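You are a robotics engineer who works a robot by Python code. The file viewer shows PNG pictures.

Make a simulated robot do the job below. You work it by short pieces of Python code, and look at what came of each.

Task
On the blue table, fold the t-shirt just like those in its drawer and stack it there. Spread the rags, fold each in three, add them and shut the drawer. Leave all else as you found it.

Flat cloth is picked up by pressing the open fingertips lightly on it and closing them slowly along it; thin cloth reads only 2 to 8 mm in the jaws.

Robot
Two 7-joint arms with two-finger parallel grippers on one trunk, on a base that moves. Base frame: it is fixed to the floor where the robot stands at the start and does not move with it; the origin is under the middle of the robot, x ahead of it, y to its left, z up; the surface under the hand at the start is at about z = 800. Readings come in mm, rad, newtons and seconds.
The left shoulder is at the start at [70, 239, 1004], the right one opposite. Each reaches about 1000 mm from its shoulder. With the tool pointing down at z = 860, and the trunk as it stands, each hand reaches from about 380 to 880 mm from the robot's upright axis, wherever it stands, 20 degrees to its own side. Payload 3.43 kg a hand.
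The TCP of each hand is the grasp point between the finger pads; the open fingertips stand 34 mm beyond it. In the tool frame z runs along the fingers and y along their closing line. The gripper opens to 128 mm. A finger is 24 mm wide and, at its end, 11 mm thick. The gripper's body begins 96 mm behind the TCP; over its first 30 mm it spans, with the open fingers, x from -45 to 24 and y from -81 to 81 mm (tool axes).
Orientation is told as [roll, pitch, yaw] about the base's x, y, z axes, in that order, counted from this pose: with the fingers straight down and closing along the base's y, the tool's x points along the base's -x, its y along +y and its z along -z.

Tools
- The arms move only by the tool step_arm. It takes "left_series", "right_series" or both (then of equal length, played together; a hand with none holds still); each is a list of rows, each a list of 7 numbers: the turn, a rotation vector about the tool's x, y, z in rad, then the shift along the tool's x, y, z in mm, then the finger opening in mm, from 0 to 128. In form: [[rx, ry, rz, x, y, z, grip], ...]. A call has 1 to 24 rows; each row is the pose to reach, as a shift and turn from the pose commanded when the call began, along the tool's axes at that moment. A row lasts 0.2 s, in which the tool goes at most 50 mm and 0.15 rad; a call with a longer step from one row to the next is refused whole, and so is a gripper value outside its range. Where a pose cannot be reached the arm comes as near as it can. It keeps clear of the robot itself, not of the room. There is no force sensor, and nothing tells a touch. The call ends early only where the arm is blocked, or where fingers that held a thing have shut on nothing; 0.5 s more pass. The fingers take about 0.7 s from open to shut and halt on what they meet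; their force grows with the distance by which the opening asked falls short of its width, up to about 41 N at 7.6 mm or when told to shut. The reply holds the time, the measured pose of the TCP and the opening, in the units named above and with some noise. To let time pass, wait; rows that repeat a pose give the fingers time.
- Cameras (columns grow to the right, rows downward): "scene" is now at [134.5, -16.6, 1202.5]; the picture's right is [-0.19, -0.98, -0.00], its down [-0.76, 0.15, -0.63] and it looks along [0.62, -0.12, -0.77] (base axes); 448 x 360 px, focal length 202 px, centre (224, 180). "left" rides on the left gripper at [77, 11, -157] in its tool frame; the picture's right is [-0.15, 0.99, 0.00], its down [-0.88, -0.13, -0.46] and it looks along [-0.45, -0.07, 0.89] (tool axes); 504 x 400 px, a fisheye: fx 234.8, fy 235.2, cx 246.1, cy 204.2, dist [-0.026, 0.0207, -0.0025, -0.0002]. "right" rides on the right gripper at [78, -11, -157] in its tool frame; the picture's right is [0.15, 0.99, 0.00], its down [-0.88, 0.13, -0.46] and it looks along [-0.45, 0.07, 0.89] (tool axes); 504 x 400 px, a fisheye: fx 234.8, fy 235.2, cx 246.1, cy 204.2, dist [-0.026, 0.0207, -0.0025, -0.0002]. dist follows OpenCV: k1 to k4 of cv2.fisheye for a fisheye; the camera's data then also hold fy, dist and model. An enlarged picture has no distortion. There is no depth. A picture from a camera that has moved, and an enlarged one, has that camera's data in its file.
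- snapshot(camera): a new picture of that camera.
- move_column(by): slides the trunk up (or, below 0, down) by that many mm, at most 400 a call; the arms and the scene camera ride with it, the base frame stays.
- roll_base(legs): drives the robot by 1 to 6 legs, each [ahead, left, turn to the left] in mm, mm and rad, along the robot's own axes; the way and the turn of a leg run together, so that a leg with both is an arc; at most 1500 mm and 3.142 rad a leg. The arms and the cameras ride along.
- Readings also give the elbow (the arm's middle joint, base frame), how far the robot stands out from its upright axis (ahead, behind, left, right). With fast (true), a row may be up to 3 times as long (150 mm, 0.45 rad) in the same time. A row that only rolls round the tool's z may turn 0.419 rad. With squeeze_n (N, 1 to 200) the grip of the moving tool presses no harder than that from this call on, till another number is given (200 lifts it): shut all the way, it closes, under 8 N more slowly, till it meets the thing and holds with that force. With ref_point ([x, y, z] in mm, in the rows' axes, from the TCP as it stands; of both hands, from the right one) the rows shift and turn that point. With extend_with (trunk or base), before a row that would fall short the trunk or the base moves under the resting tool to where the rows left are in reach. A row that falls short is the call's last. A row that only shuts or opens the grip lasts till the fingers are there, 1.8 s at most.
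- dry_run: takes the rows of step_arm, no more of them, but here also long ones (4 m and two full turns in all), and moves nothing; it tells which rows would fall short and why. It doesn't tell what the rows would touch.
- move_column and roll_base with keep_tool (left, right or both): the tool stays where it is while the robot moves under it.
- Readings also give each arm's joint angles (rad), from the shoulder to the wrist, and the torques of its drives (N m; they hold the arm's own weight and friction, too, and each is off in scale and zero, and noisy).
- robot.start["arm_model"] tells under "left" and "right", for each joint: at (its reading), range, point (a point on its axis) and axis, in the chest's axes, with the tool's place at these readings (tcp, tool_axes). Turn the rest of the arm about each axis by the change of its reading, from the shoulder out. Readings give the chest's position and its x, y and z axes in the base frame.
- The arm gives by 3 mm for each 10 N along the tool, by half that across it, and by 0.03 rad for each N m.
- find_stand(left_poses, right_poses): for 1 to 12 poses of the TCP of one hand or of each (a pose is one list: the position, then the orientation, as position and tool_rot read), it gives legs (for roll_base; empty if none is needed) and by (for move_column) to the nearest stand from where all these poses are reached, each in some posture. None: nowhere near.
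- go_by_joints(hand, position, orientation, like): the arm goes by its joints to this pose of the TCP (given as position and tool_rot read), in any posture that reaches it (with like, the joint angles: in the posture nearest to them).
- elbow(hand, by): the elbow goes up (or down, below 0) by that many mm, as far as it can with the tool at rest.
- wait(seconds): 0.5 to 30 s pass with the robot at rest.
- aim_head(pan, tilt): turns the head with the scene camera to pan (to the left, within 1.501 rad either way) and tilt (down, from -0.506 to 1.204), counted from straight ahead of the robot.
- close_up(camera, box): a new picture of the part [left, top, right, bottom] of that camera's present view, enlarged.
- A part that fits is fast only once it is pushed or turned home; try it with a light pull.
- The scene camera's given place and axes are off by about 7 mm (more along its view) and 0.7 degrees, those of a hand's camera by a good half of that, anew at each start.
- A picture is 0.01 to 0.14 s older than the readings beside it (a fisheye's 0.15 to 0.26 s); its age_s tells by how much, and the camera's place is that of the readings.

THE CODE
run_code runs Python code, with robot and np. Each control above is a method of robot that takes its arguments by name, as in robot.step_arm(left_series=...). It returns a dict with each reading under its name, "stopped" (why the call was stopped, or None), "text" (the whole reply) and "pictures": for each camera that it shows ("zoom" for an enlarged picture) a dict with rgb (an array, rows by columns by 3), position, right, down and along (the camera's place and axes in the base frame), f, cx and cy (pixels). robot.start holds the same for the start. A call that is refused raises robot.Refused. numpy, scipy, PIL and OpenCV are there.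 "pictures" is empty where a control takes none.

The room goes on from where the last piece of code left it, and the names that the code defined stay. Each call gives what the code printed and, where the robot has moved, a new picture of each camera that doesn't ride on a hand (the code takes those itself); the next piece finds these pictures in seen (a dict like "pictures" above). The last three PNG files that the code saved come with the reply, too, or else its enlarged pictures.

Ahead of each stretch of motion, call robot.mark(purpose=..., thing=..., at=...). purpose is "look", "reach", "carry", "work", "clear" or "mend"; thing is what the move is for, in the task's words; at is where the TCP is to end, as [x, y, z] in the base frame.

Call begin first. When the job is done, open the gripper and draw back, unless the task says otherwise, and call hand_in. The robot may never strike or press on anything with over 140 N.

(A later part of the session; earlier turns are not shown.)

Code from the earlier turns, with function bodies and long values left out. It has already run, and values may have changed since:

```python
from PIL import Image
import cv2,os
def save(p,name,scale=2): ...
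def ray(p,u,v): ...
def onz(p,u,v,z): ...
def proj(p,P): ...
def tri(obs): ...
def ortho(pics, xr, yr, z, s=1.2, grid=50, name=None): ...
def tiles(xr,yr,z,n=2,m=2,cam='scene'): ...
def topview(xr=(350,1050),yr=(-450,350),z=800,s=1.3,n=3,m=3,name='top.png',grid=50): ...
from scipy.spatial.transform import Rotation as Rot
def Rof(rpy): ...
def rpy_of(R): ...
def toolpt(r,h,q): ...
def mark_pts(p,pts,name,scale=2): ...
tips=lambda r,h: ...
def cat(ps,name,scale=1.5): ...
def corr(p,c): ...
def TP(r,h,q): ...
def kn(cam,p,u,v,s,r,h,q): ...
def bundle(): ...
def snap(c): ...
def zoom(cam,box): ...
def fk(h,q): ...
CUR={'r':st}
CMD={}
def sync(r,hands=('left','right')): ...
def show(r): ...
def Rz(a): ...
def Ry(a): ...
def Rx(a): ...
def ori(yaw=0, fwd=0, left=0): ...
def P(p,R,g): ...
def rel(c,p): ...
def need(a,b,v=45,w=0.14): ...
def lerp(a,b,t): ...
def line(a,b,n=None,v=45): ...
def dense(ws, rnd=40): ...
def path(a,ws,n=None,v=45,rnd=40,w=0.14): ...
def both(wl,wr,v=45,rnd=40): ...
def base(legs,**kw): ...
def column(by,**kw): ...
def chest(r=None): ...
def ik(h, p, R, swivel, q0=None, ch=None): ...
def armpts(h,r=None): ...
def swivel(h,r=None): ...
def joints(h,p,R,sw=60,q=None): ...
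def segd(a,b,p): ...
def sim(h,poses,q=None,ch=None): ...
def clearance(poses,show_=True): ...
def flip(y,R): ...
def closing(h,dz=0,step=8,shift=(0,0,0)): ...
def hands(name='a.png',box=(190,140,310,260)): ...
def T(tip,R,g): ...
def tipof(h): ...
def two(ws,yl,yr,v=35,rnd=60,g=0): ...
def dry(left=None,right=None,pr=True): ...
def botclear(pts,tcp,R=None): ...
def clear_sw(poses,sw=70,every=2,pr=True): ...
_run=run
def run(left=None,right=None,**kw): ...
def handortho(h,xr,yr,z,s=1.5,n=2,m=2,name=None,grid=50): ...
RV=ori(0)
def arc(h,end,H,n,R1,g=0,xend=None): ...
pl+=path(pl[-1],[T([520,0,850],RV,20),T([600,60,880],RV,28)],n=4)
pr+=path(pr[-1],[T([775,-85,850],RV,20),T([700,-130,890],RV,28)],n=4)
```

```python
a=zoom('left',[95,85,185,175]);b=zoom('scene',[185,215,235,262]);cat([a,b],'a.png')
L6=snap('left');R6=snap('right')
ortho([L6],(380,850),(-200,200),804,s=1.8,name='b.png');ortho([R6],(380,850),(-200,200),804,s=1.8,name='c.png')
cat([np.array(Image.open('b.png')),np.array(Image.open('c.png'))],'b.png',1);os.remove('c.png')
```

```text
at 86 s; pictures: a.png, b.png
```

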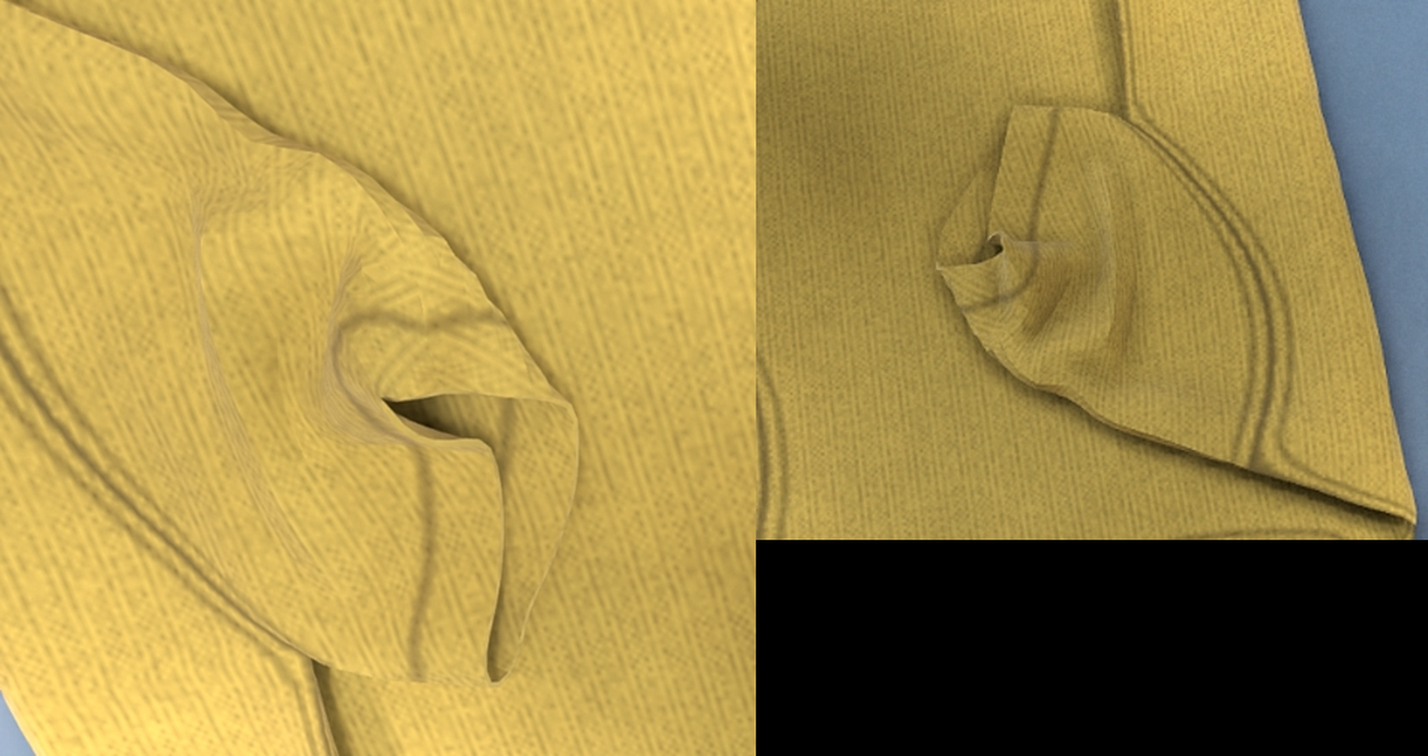

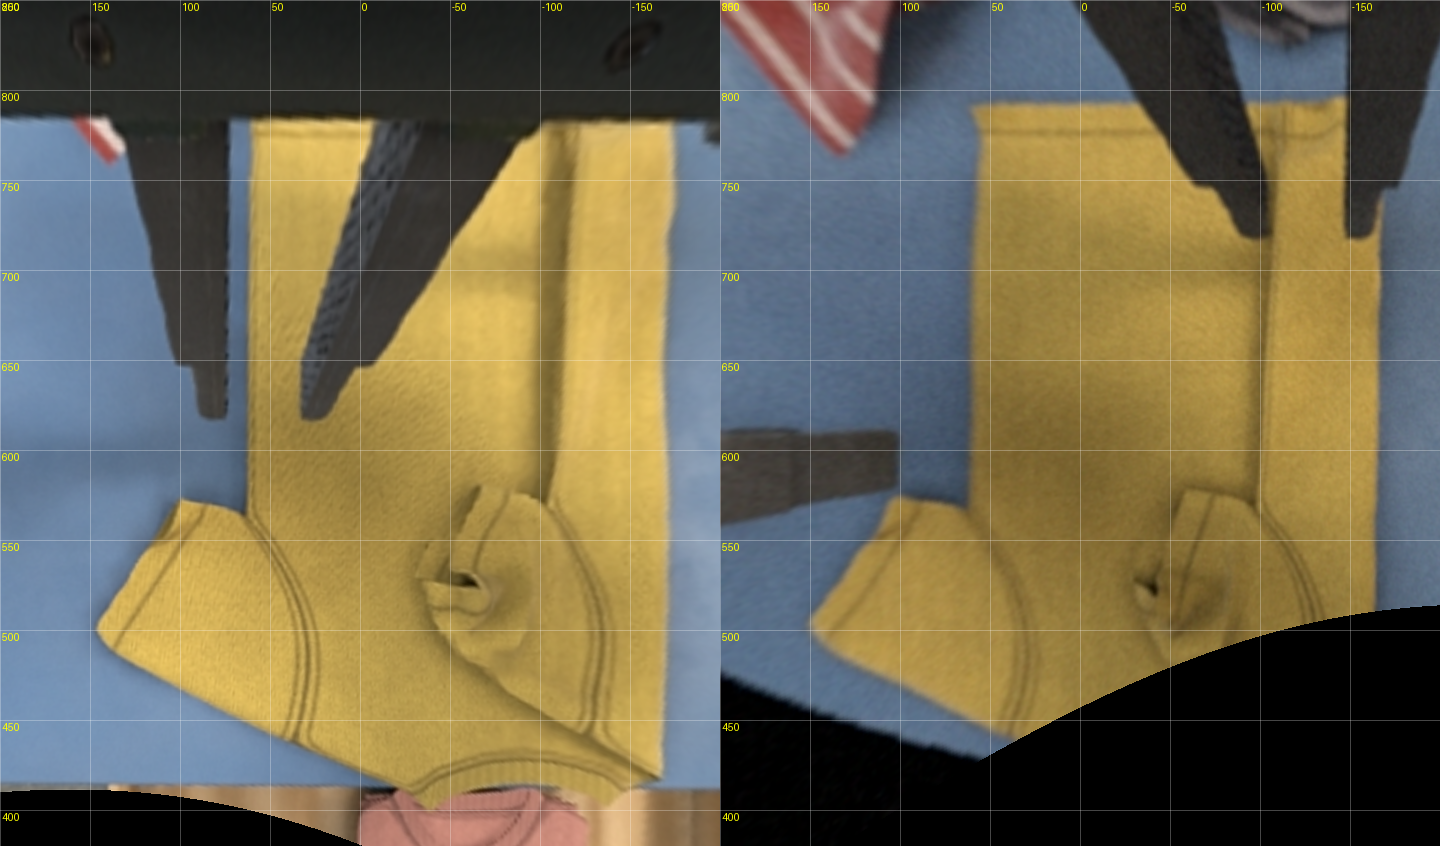

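```python
sync(CUR['r'])
robot.mark(purpose='reach',thing='t-shirt left side',at=[502,119,835])
pr=path(CMD['right'],[T([540,-100,850],RV,14),T([524,-88,812],RV,14)],n=6,rnd=20)
pr+=line(pr[-1],T([492,-15,811],RV,14),5)
pr+=path(pr[-1],[T([495,10,845],RV,22),T([502,119,845],RV,30),T([502,119,815],RV,30)],n=5,rnd=20)+[T([502,119,801],RV,30)]
pl=path(CMD['left'],[T([777,41,850],RV,28),T([777,41,815],RV,28)],n=8,rnd=25)+[T([777,41,801],RV,28)]
r=run(left=pl,right=pr)
hands();pics,raw=topview((330,950),(-420,260),806,s=1.4)
```

```text
t 89.8 stopped None base [57.9, -47.7, -0.009] chest z 1324.9
  left [776.9, 41.6, 837.1] [-0.007, -0.004, 0.002] w 28.5 elb [538.0, 253.0, 1200.0] q [1.29, 0.22, -1.77, 1.0, 1.47, -1.19, 0.84] dev [-0.1, 0.6, 2.1]
  right [502.9, 120.1, 836.1] [-0.004, -0.002, 0.0] w 29.4 elb [526.0, -194.0, 1196.0] q [1.29, -0.16, -1.96, 1.51, 1.29, -1.23, 1.76] dev [0.9, 1.1, 1.1]
  swivel 83 84 bottle 221
at 90 s; pictures: scene, a.png, top.png
```

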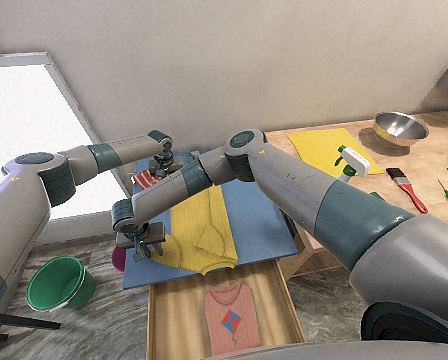

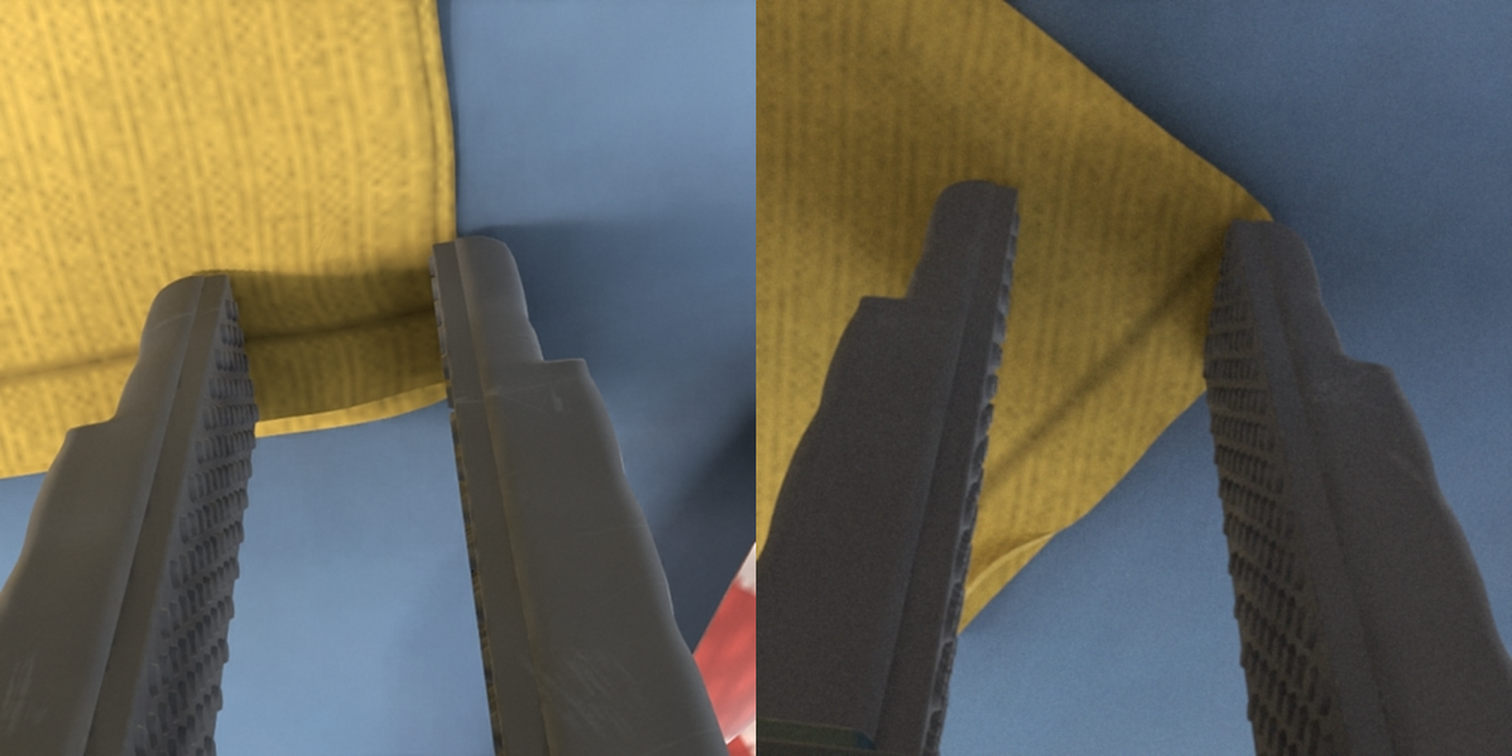

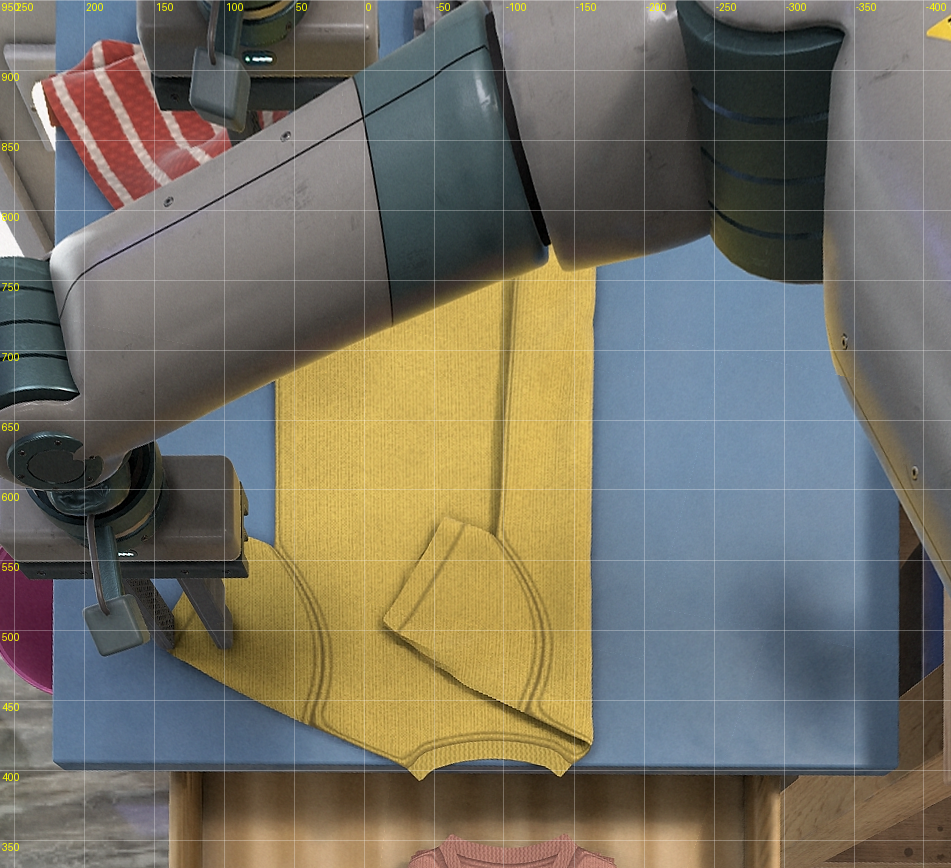

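```python
r=_run(left=closing('left',-1,7,(0,-12,0)),right=closing('right',-1.5,7.5,(0,-13,0)))
hands();pics,raw=topview((330,950),(-420,260),806,s=1.4)
pr=arc('right',[503,-101,822],88,12,ori(0,0,12));pl=arc('left',[777,-24,815],26,12,ori(0,0,15))
for sw in(60,70,80): clear_sw(pr,sw)
o=sim('right',pr);print([round(botclear(x[1],p[0],p[1])) for x,p in zip(o,pr)],o[-1][1][3])
```

```text
t 91.2 stopped None base [57.9, -47.6, -0.007] chest z 1324.8
  left [777.5, 30.9, 837.1] [-0.003, -0.003, 0.003] w 3.4 elb [539.0, 242.0, 1199.0] q [1.28, 0.2, -1.77, 0.98, 1.46, -1.2, 0.84] dev [0.5, 1.9, 3.1]
  right [502.7, 108.8, 836.1] [0.003, -0.005, 0.0] w 1.9 elb [530.0, -207.0, 1196.0] q [1.29, -0.13, -1.96, 1.55, 1.27, -1.22, 1.77] dev [0.7, 2.8, 2.6]
  swivel 84 84 bottle 209
bottle clearance at swivel 60 [270, 254, 229, 197, 158, 110, 89]
bottle clearance at swivel 70 [236, 213, 181, 145, 107, 68, 50]
bottle clearance at swivel 80 [205, 175, 137, 96, 59, 24, 7]
[195, 180, 164, 146, 127, 108, 90, 72, 57, 41, 27, 12] [ 501.55781337 -469.27851238 1216.29636418]
at 91 s; pictures: scene, a.png, top.png
```

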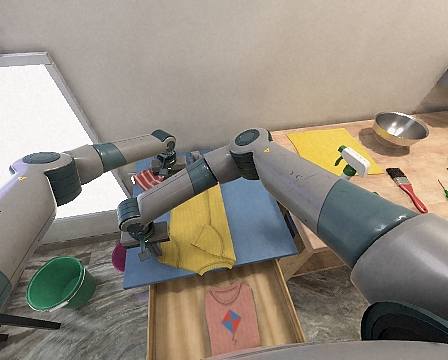

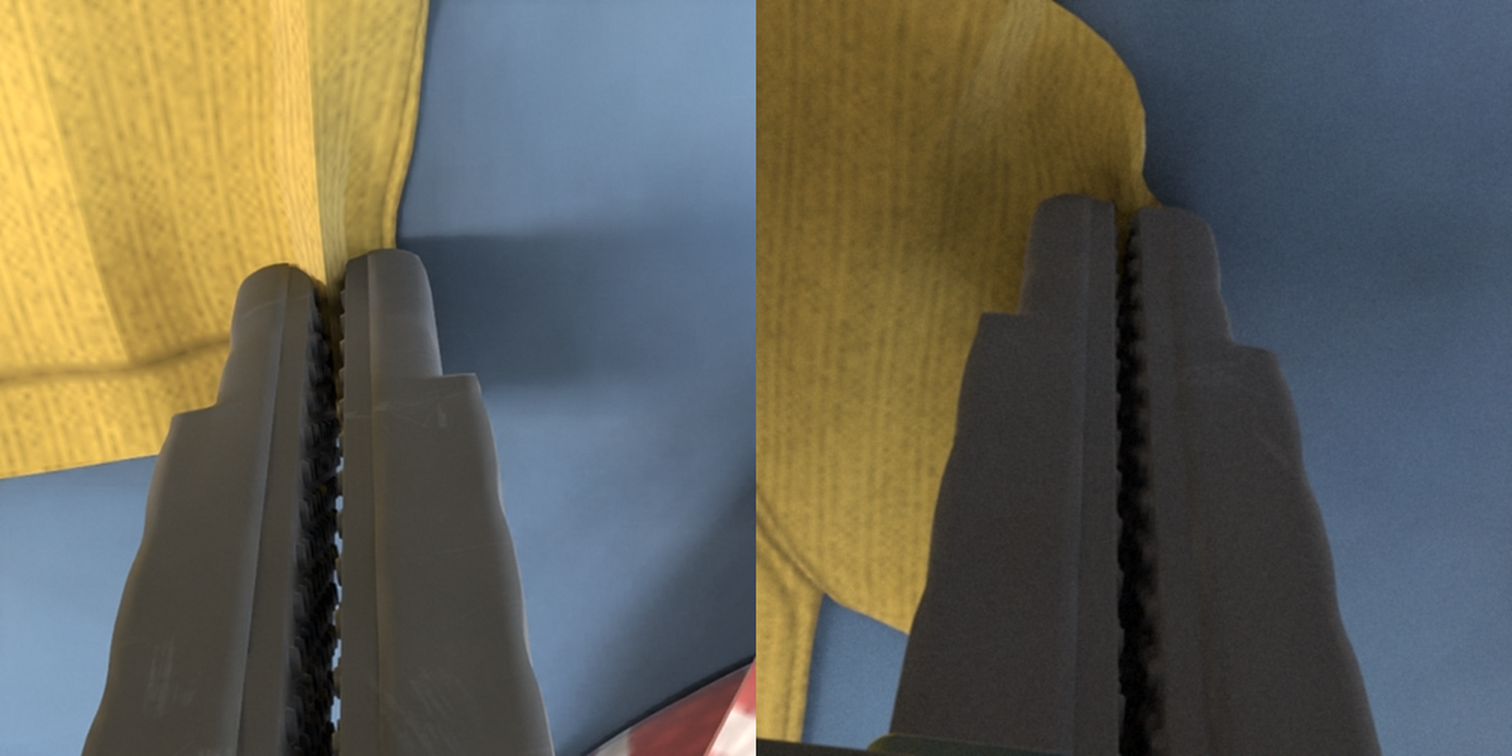

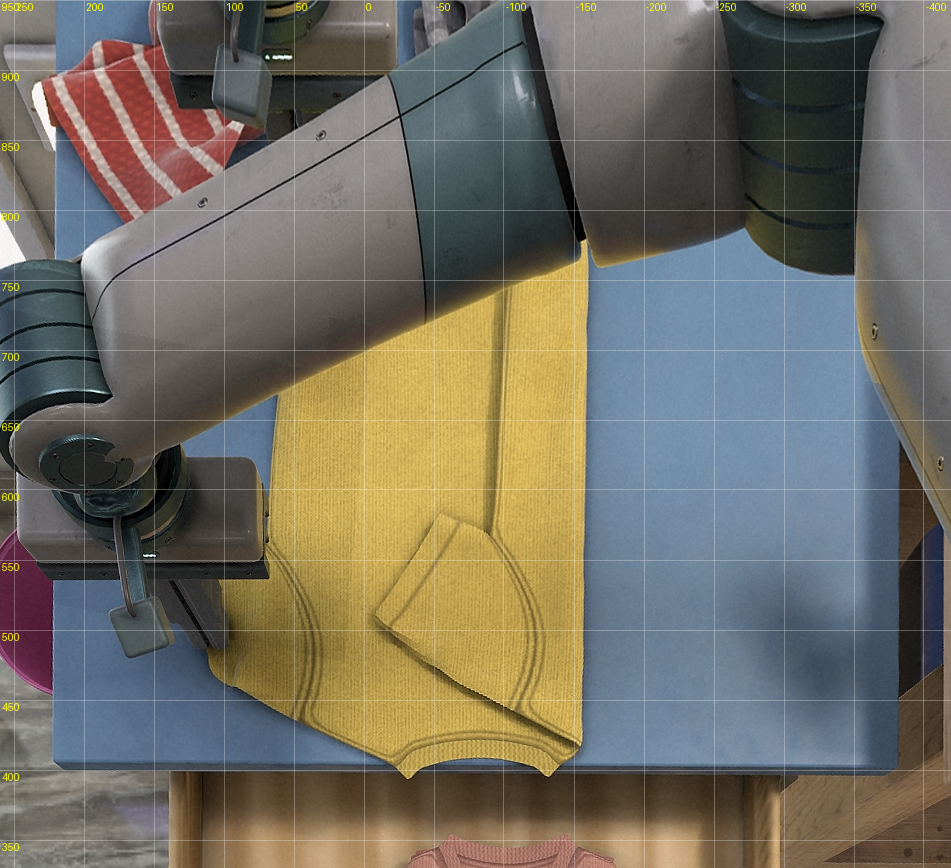

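```python
robot.mark(purpose='work',thing='t-shirt (fold left side in)',at=[503,-102,855])
r=robot.elbow(hand='right',by=95);show(r);print(swivel('right'))
pr=arc('right',[503,-95,822],88,12,ori(0,0,12));pl=arc('left',[777,-17,815],26,12,ori(0,0,15))
r=run(left=pl,right=pr)
hands(box=(130,60,370,300));pics,raw=topview((330,950),(-420,260),808,s=1.4)
```

```text
t 92.5 stopped None base [57.9, -47.6, -0.009] chest z 1324.5
  left [777.3, 30.6, 837.2] [-0.003, -0.003, 0.003] w 3.4 elb [539.0, 242.0, 1199.0] q [1.28, 0.2, -1.77, 0.98, 1.46, -1.2, 0.84] dev [0.3, 1.6, 3.2]
  right [503.0, 109.1, 836.3] [0.004, 0.0, 0.002] w 1.9 elb [533.0, -149.0, 1292.0] q [1.54, -0.28, -2.28, 1.54, 1.56, -0.86, 1.83] dev [1.0, 3.1, 2.8]
56.9542685130988
t 95.9 stopped None base [57.9, -47.6, -0.009] chest z 1324.0
  left [777.8, -26.2, 848.1] [0.258, 0.002, 0.005] w 3.1 elb [538.0, 124.0, 1202.0] q [1.3, -0.08, -1.85, 0.71, 1.41, -1.39, 0.88] dev [0.8, -0.4, 0.3]
  right [503.6, -102.8, 854.9] [0.206, 0.0, 0.0] w 1.9 elb [530.1, -429.0, 1277.0] q [1.5, 0.39, -2.22, 2.05, 1.09, -0.82, 1.83] dev [0.6, -0.7, -0.4]
  swivel 81 65 bottle 73
at 96 s; pictures: scene, a.png, top.png
```

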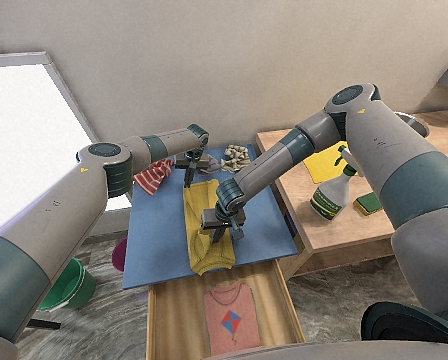

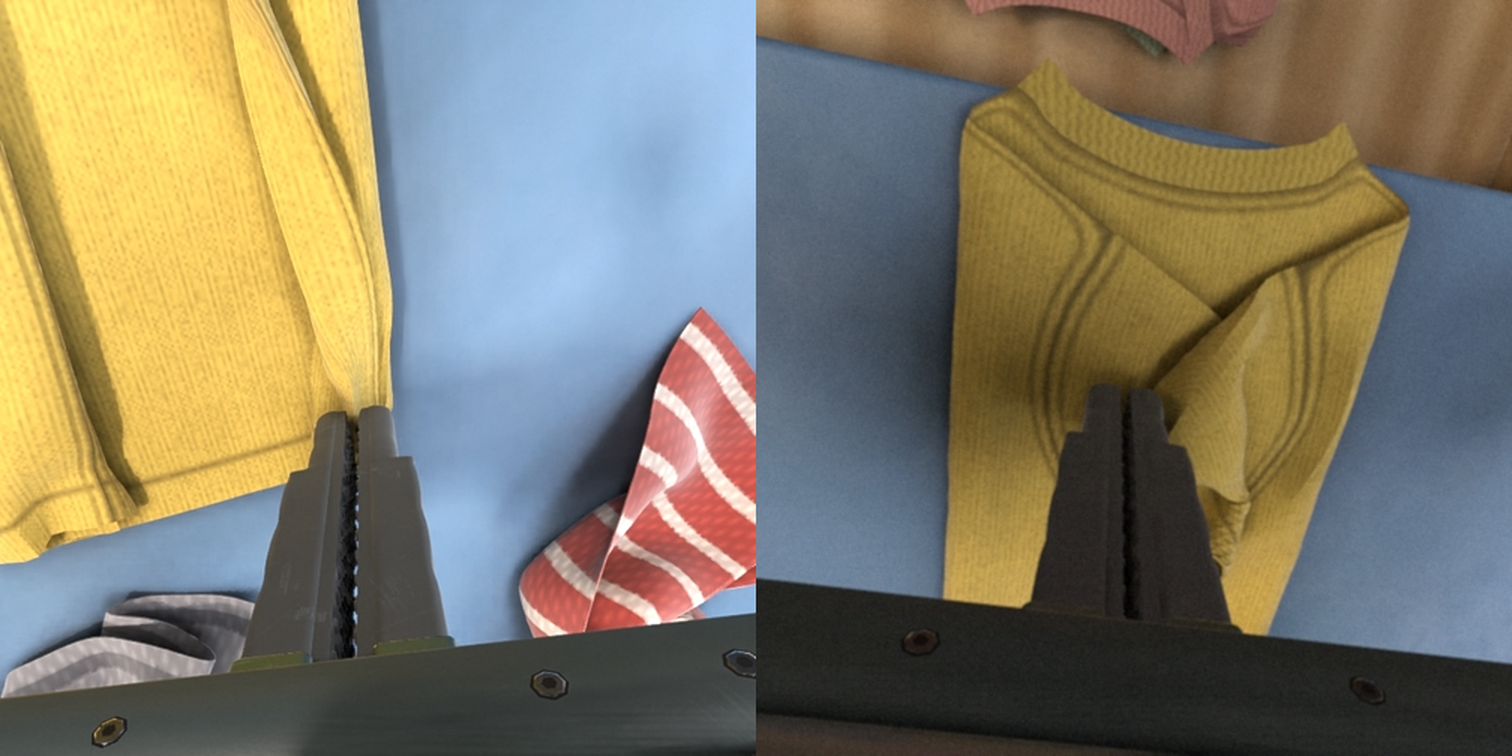

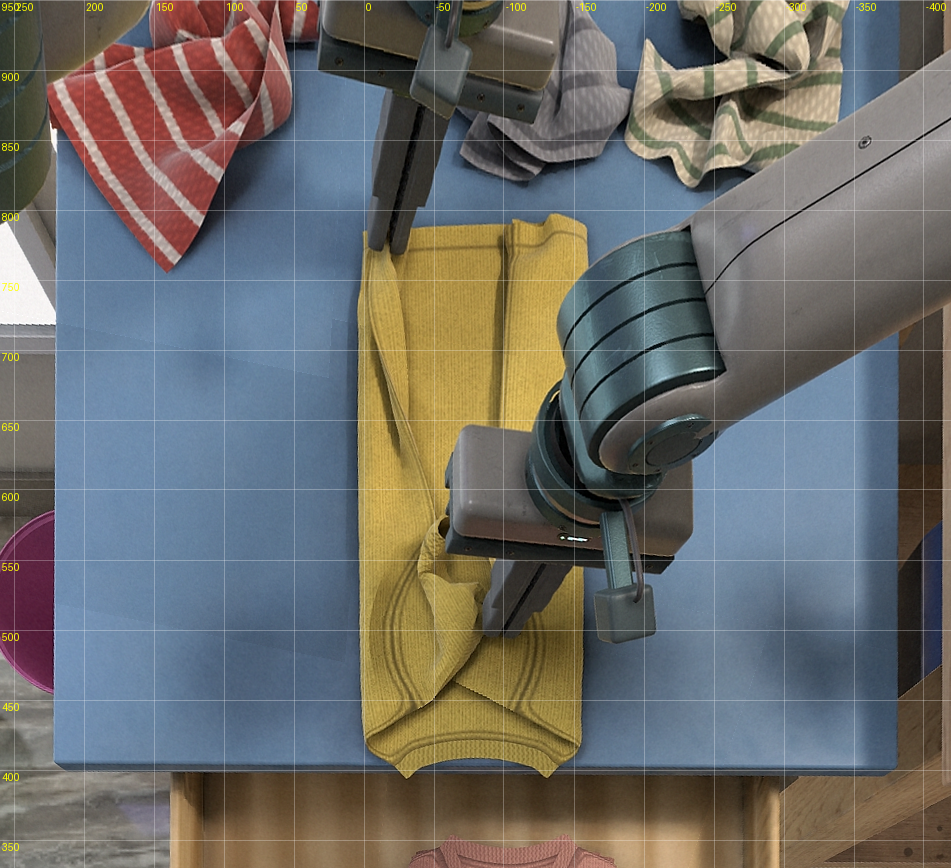

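```python
robot.mark(purpose='work',thing='t-shirt (smooth the flap)',at=[775,-68,846])
pl=[T([777,-16,814],ori(0,0,8),10),T([777,-16,813],RV,22)]
pl+=line(pl[-1],T([775,-66,812],RV,22),5);pl+=path(pl[-1],[T([775,-68,850],RV,22),T([760,20,880],RV,22)],n=3)
pr=[T([503,-97,822],ori(0,0,8),10),T([503,-100,824],ori(0,0,4),20),T([503,-102,850],RV,20)]
pr+=path(pr[-1],[T([508,-80,872],RV,16),T([520,-10,870],RV,14)],n=4)
r=run(left=pl,right=pr)
hands(box=(130,60,370,300));pics,raw=topview((330,950),(-420,260),808,s=1.4)
```

```text
t 98.9 stopped None base [57.9, -47.6, -0.007] chest z 1323.5
  left [759.9, 21.8, 913.6] [-0.005, 0.0, 0.005] w 22.3 elb [546.0, 272.0, 1245.0] q [1.4, 0.27, -1.75, 1.22, 1.48, -1.3, 0.98] dev [-0.1, 1.8, -0.4]
  right [520.6, -9.1, 903.7] [-0.002, 0.002, 0.0] w 13.9 elb [557.0, -300.0, 1311.0] q [1.58, 0.09, -2.1, 1.87, 1.4, -1.06, 1.83] dev [0.6, 0.9, -0.3]
  swivel 84 67 bottle 177
at 99 s; pictures: scene, a.png, top.png
```

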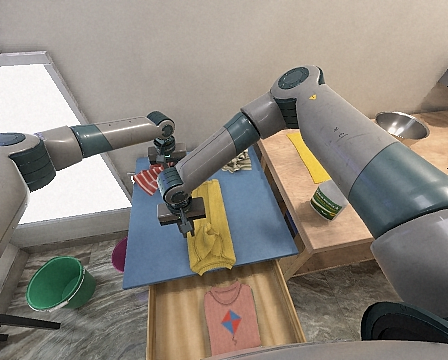

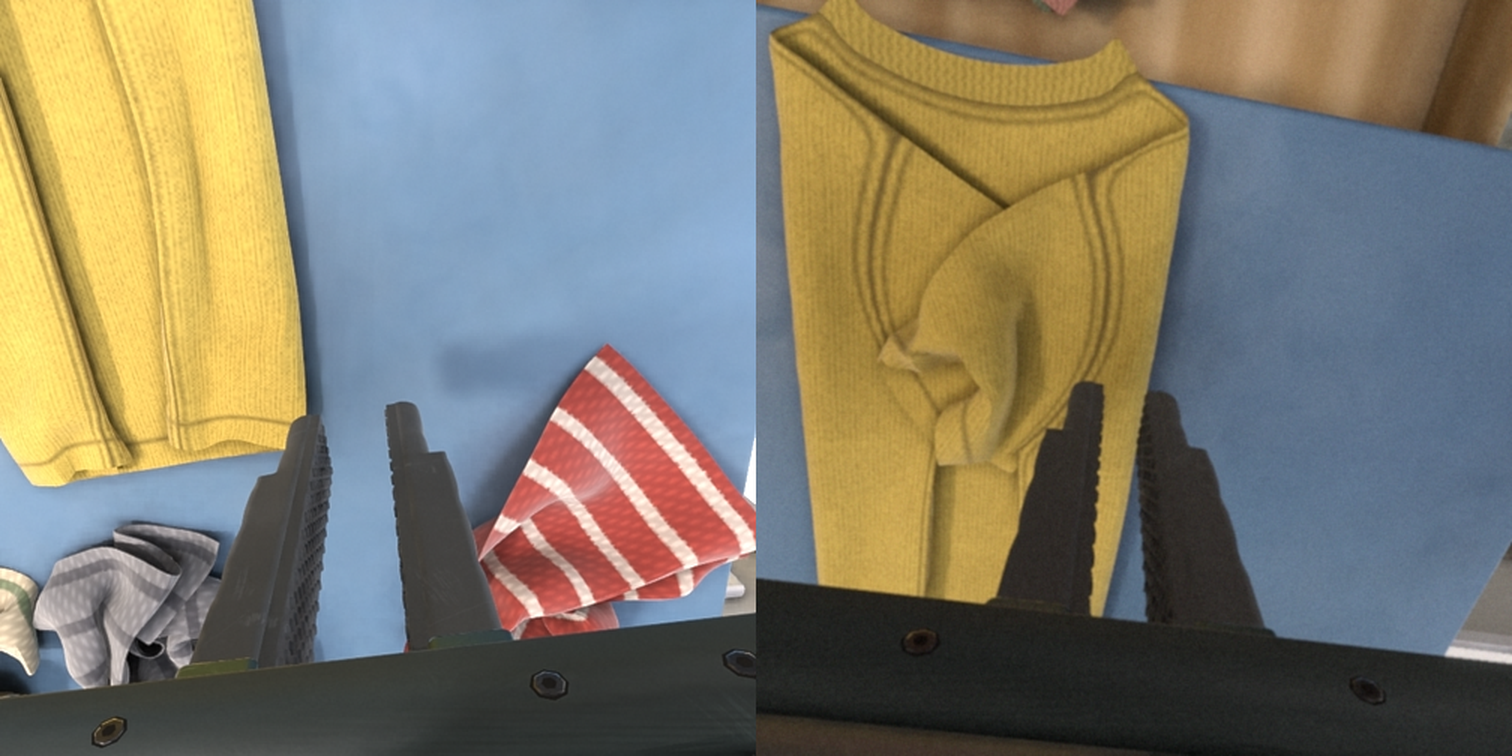

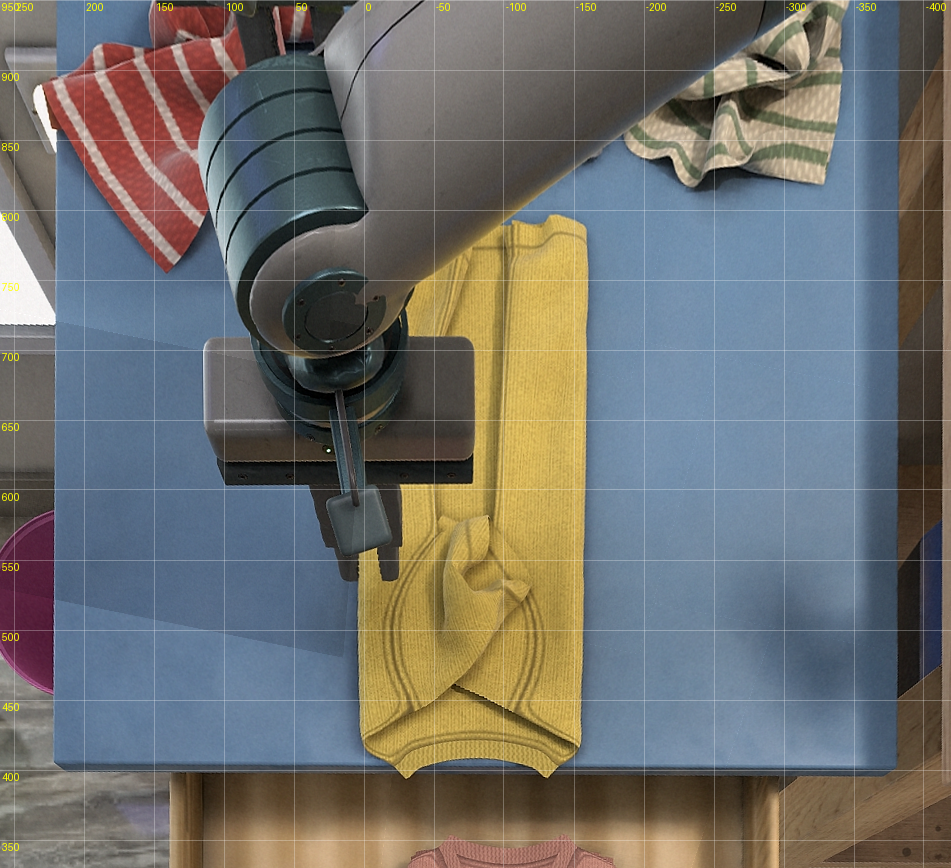

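```python
sync(CUR['r'])
robot.mark(purpose='work',thing='t-shirt (smooth the sleeve)',at=[500,-140,851])
pr=path(CMD['right'],[T([527,-22,840],RV,14),T([527,-26,818],RV,14)],n=3,rnd=10)
pr+=line(pr[-1],T([500,-138,817],RV,14),8)
pr+=line(pr[-1],T([502,-138,855],RV,14),2)
r=run(right=pr)
robot.mark(purpose='reach',thing='t-shirt hem',at=[763,-147,880])
HL=ori(-90,0,-8);HR=ori(90,0,8)
pp=both([T([763,-8,850],HL,40)],[T([640,-150,880],ori(45,0,4),30),T([763,-147,850],HR,40)],v=40)
print(dry(**pp))
r=run(**pp)
hands(box=(130,60,370,300));pics,raw=topview((330,950),(-420,260),808,s=1.4)
```

```text
t 102.1 stopped None base [57.9, -47.6, -0.009] chest z 1324.3
  left [760.1, 20.6, 914.1] [-0.003, 0.0, 0.004] w 22.3 elb [546.0, 272.0, 1245.0] q [1.4, 0.27, -1.75, 1.21, 1.48, -1.3, 0.98] dev [0.2, -1.2, 0.5]
  right [501.9, -138.8, 888.5] [0.0, 0.002, 0.0] w 13.9 elb [533.0, -428.0, 1299.0] q [1.55, 0.39, -2.17, 2.1, 1.22, -1.07, 1.8] dev [-0.1, -0.8, -0.5]
  swivel 84 67 bottle 95
DRY every row is in reach
True
t 105.1 stopped None base [57.9, -47.6, -0.009] chest z 1324.0
  left [763.0, -4.2, 884.0] [0.002, -0.138, -1.574] w 40.3 elb [541.0, 269.0, 1222.0] q [1.34, 0.26, -1.73, 1.16, 1.53, -1.17, -0.66] dev [0.0, -0.9, 0.3]
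  right [763.0, -152.6, 883.9] [0.002, -0.14, 1.567] w 40.0 elb [541.0, -395.0, 1274.0] q [1.48, 0.31, -2.03, 1.2, 1.78, -0.98, -0.74] dev [0.0, -0.9, 0.2]
  swivel 85 68 bottle 88
at 105 s; pictures: scene, a.png, top.png
```

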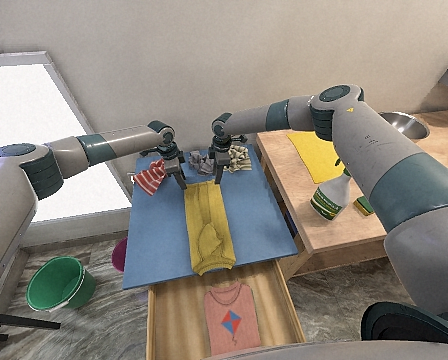

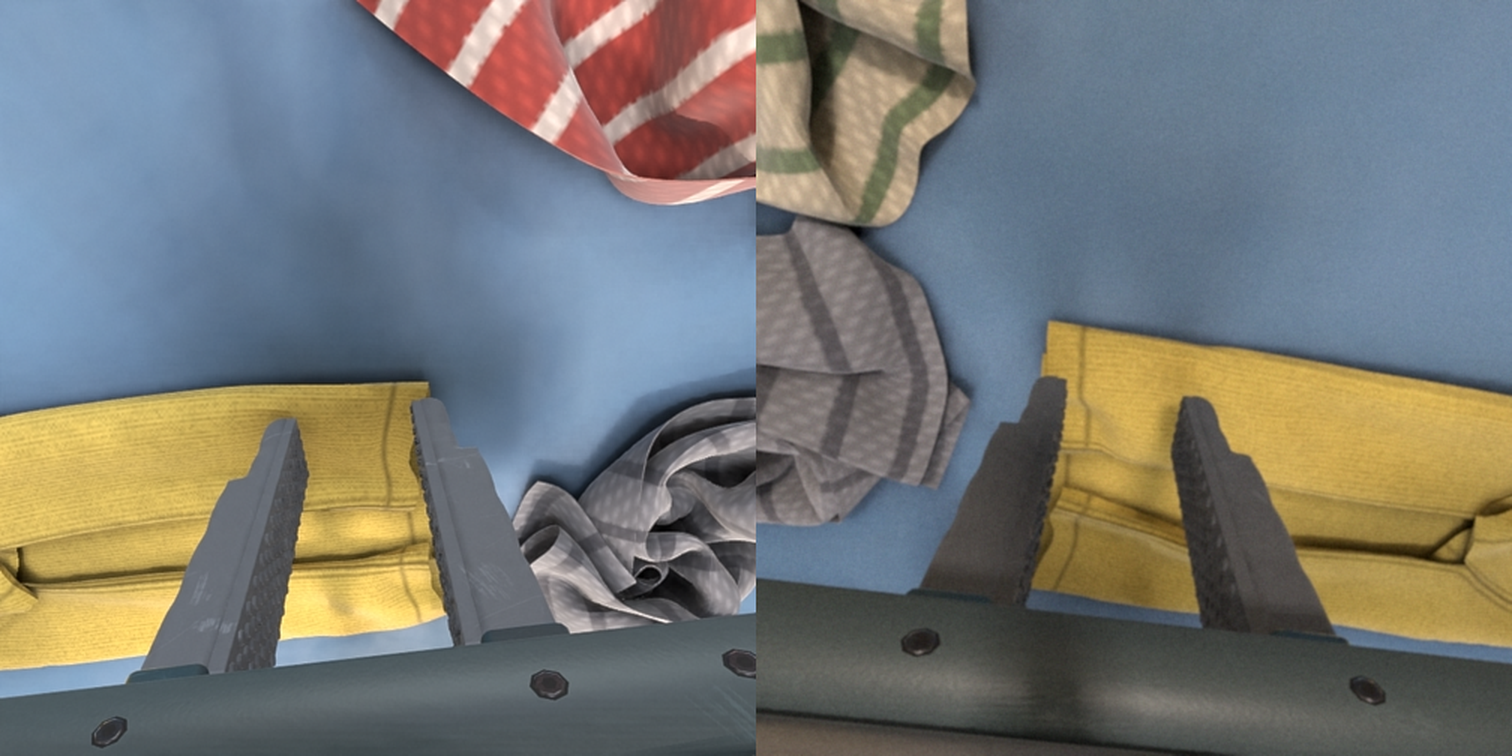

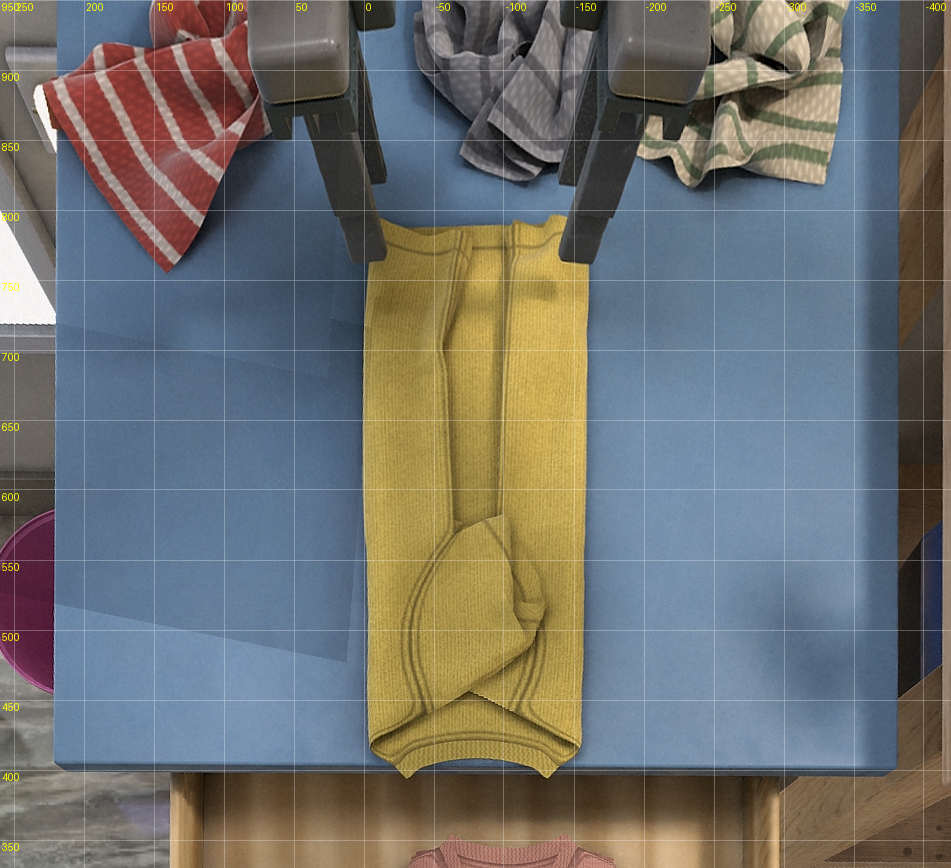

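```python
a=zoom('scene',[185,215,240,265]);b=zoom('right',[370,170,470,260]);c_=zoom('left',[50,180,150,280]);cat([a,b,c_],'a.png',1.2)
L7=snap('left');R7=snap('right')
ortho(tiles((650,830),(-200,50),808,1,1,'left'),(380,850),(-200,50),808,s=2,name='b.png');ortho(tiles((650,830),(-200,50),808,1,1,'right'),(380,850),(-200,50),808,s=2,name='c.png')
cat([np.array(Image.open('b.png')),np.array(Image.open('c.png'))],'b.png',1);os.remove('c.png')
```

```text
at 105 s; pictures: a.png, b.png
```

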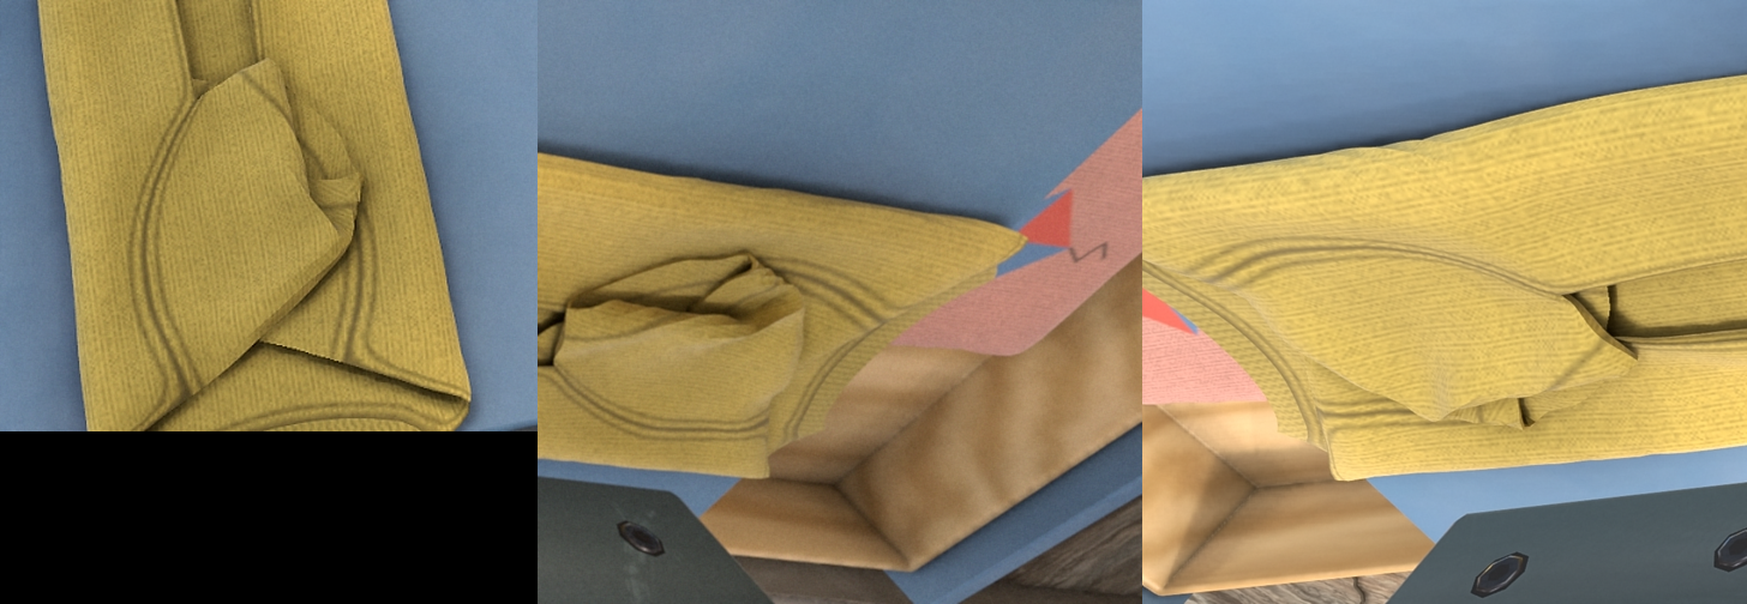

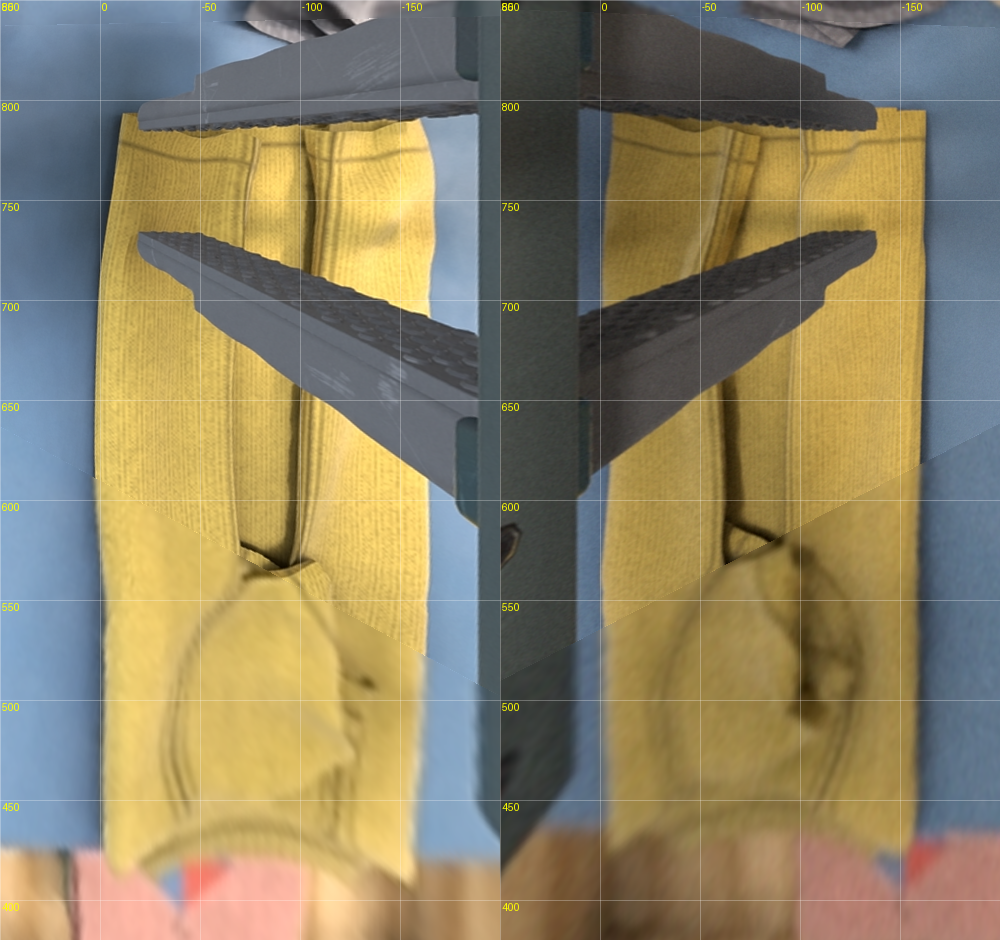

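```python
print('pleat',tri([(a,325/1.2,240/1.2),(c_,298/1.2,420/1.2)]),'tip',tri([(a,361/1.2,178/1.2),(c_,384/1.2,428/1.2),(b,213/1.2,257/1.2)]))
print('cuff low corner',tri([(a,265/1.2,60/1.2),(c_,496/1.2,358/1.2),(b,30/1.2,308/1.2)]))
print('shoulder R',tri([(a,470/1.2,402/1.2),(b,490/1.2,240/1.2),(c_,195/1.2,478/1.2)]))
```

```text
pleat (array([ 490.3, -111.6,  819.3]), [3.1, 3.1]) tip (array([ 516.8, -129.9,  810.9]), [0.6, 4.6, 4.7])
cuff low corner (array([579.4, -98.3, 814.2]), [0.8, 2.5, 2.6])
shoulder R (array([ 415.7, -152.4,  807.5]), [1.9, 4.1, 4.0])
at 105 s; pictures: none, as the robot has not moved
```

```python
sync(CUR['r'])
robot.mark(purpose='reach',thing='t-shirt hem',at=[766,-155,837])
pl=line(CMD['left'],T([766,-15,816],HL,40),2)+[T([766,-15,803],HL,40)]
pr=line(CMD['right'],T([766,-151,816],HR,40),2)+[T([766,-151,803],HR,40)]
r=run(left=pl,right=pr)
def closing(h,dz=0,step=8,shift=(0,0,0)):
    p,R,g=CMD[h];n=int(np.ceil(g/step));return [P(p+[0,0,dz]+np.array(shift)*min(1,(i+1.5)/n),R,g*(1-(i+1)/n)) for i in range(n)]
hands('b.png')
r=run(left=closing('left',-1,8,(-16,0,0)),right=closing('right',-1,8,(-16,0,0)))
hands();pics,raw=topview((330,950),(-420,260),808,s=1.4)
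```

```text
t 106.2 stopped None base [58.0, -47.6, -0.009] chest z 1324.1
  left [766.3, -10.9, 838.6] [0.0, -0.14, -1.573] w 40.3 elb [536.0, 247.0, 1192.0] q [1.27, 0.21, -1.73, 1.04, 1.51, -1.12, -0.72] dev [0.3, -0.6, 1.9]
  right [766.7, -155.6, 837.7] [0.0, -0.14, 1.567] w 40.0 elb [538.0, -383.0, 1238.0] q [1.4, 0.28, -2.01, 1.1, 1.75, -0.96, -0.8] dev [0.7, 0.1, 1.0]
  swivel 86 69 bottle 68
t 108.0 stopped None base [58.0, -47.6, -0.009] chest z 1323.8
  left [750.4, -11.2, 838.1] [0.002, -0.14, -1.573] w 3.4 elb [536.0, 259.0, 1196.0] q [1.28, 0.24, -1.76, 1.13, 1.5, -1.1, -0.66] dev [0.4, -0.9, 2.4]
  right [751.5, -155.4, 837.2] [-0.005, -0.143, 1.573] w 5.9 elb [537.0, -393.0, 1245.0] q [1.42, 0.3, -2.05, 1.18, 1.74, -0.92, -0.75] dev [1.5, 0.3, 1.5]
  swivel 85 67 bottle 68
at 108 s; pictures: scene, b.png, a.png, top.png
```

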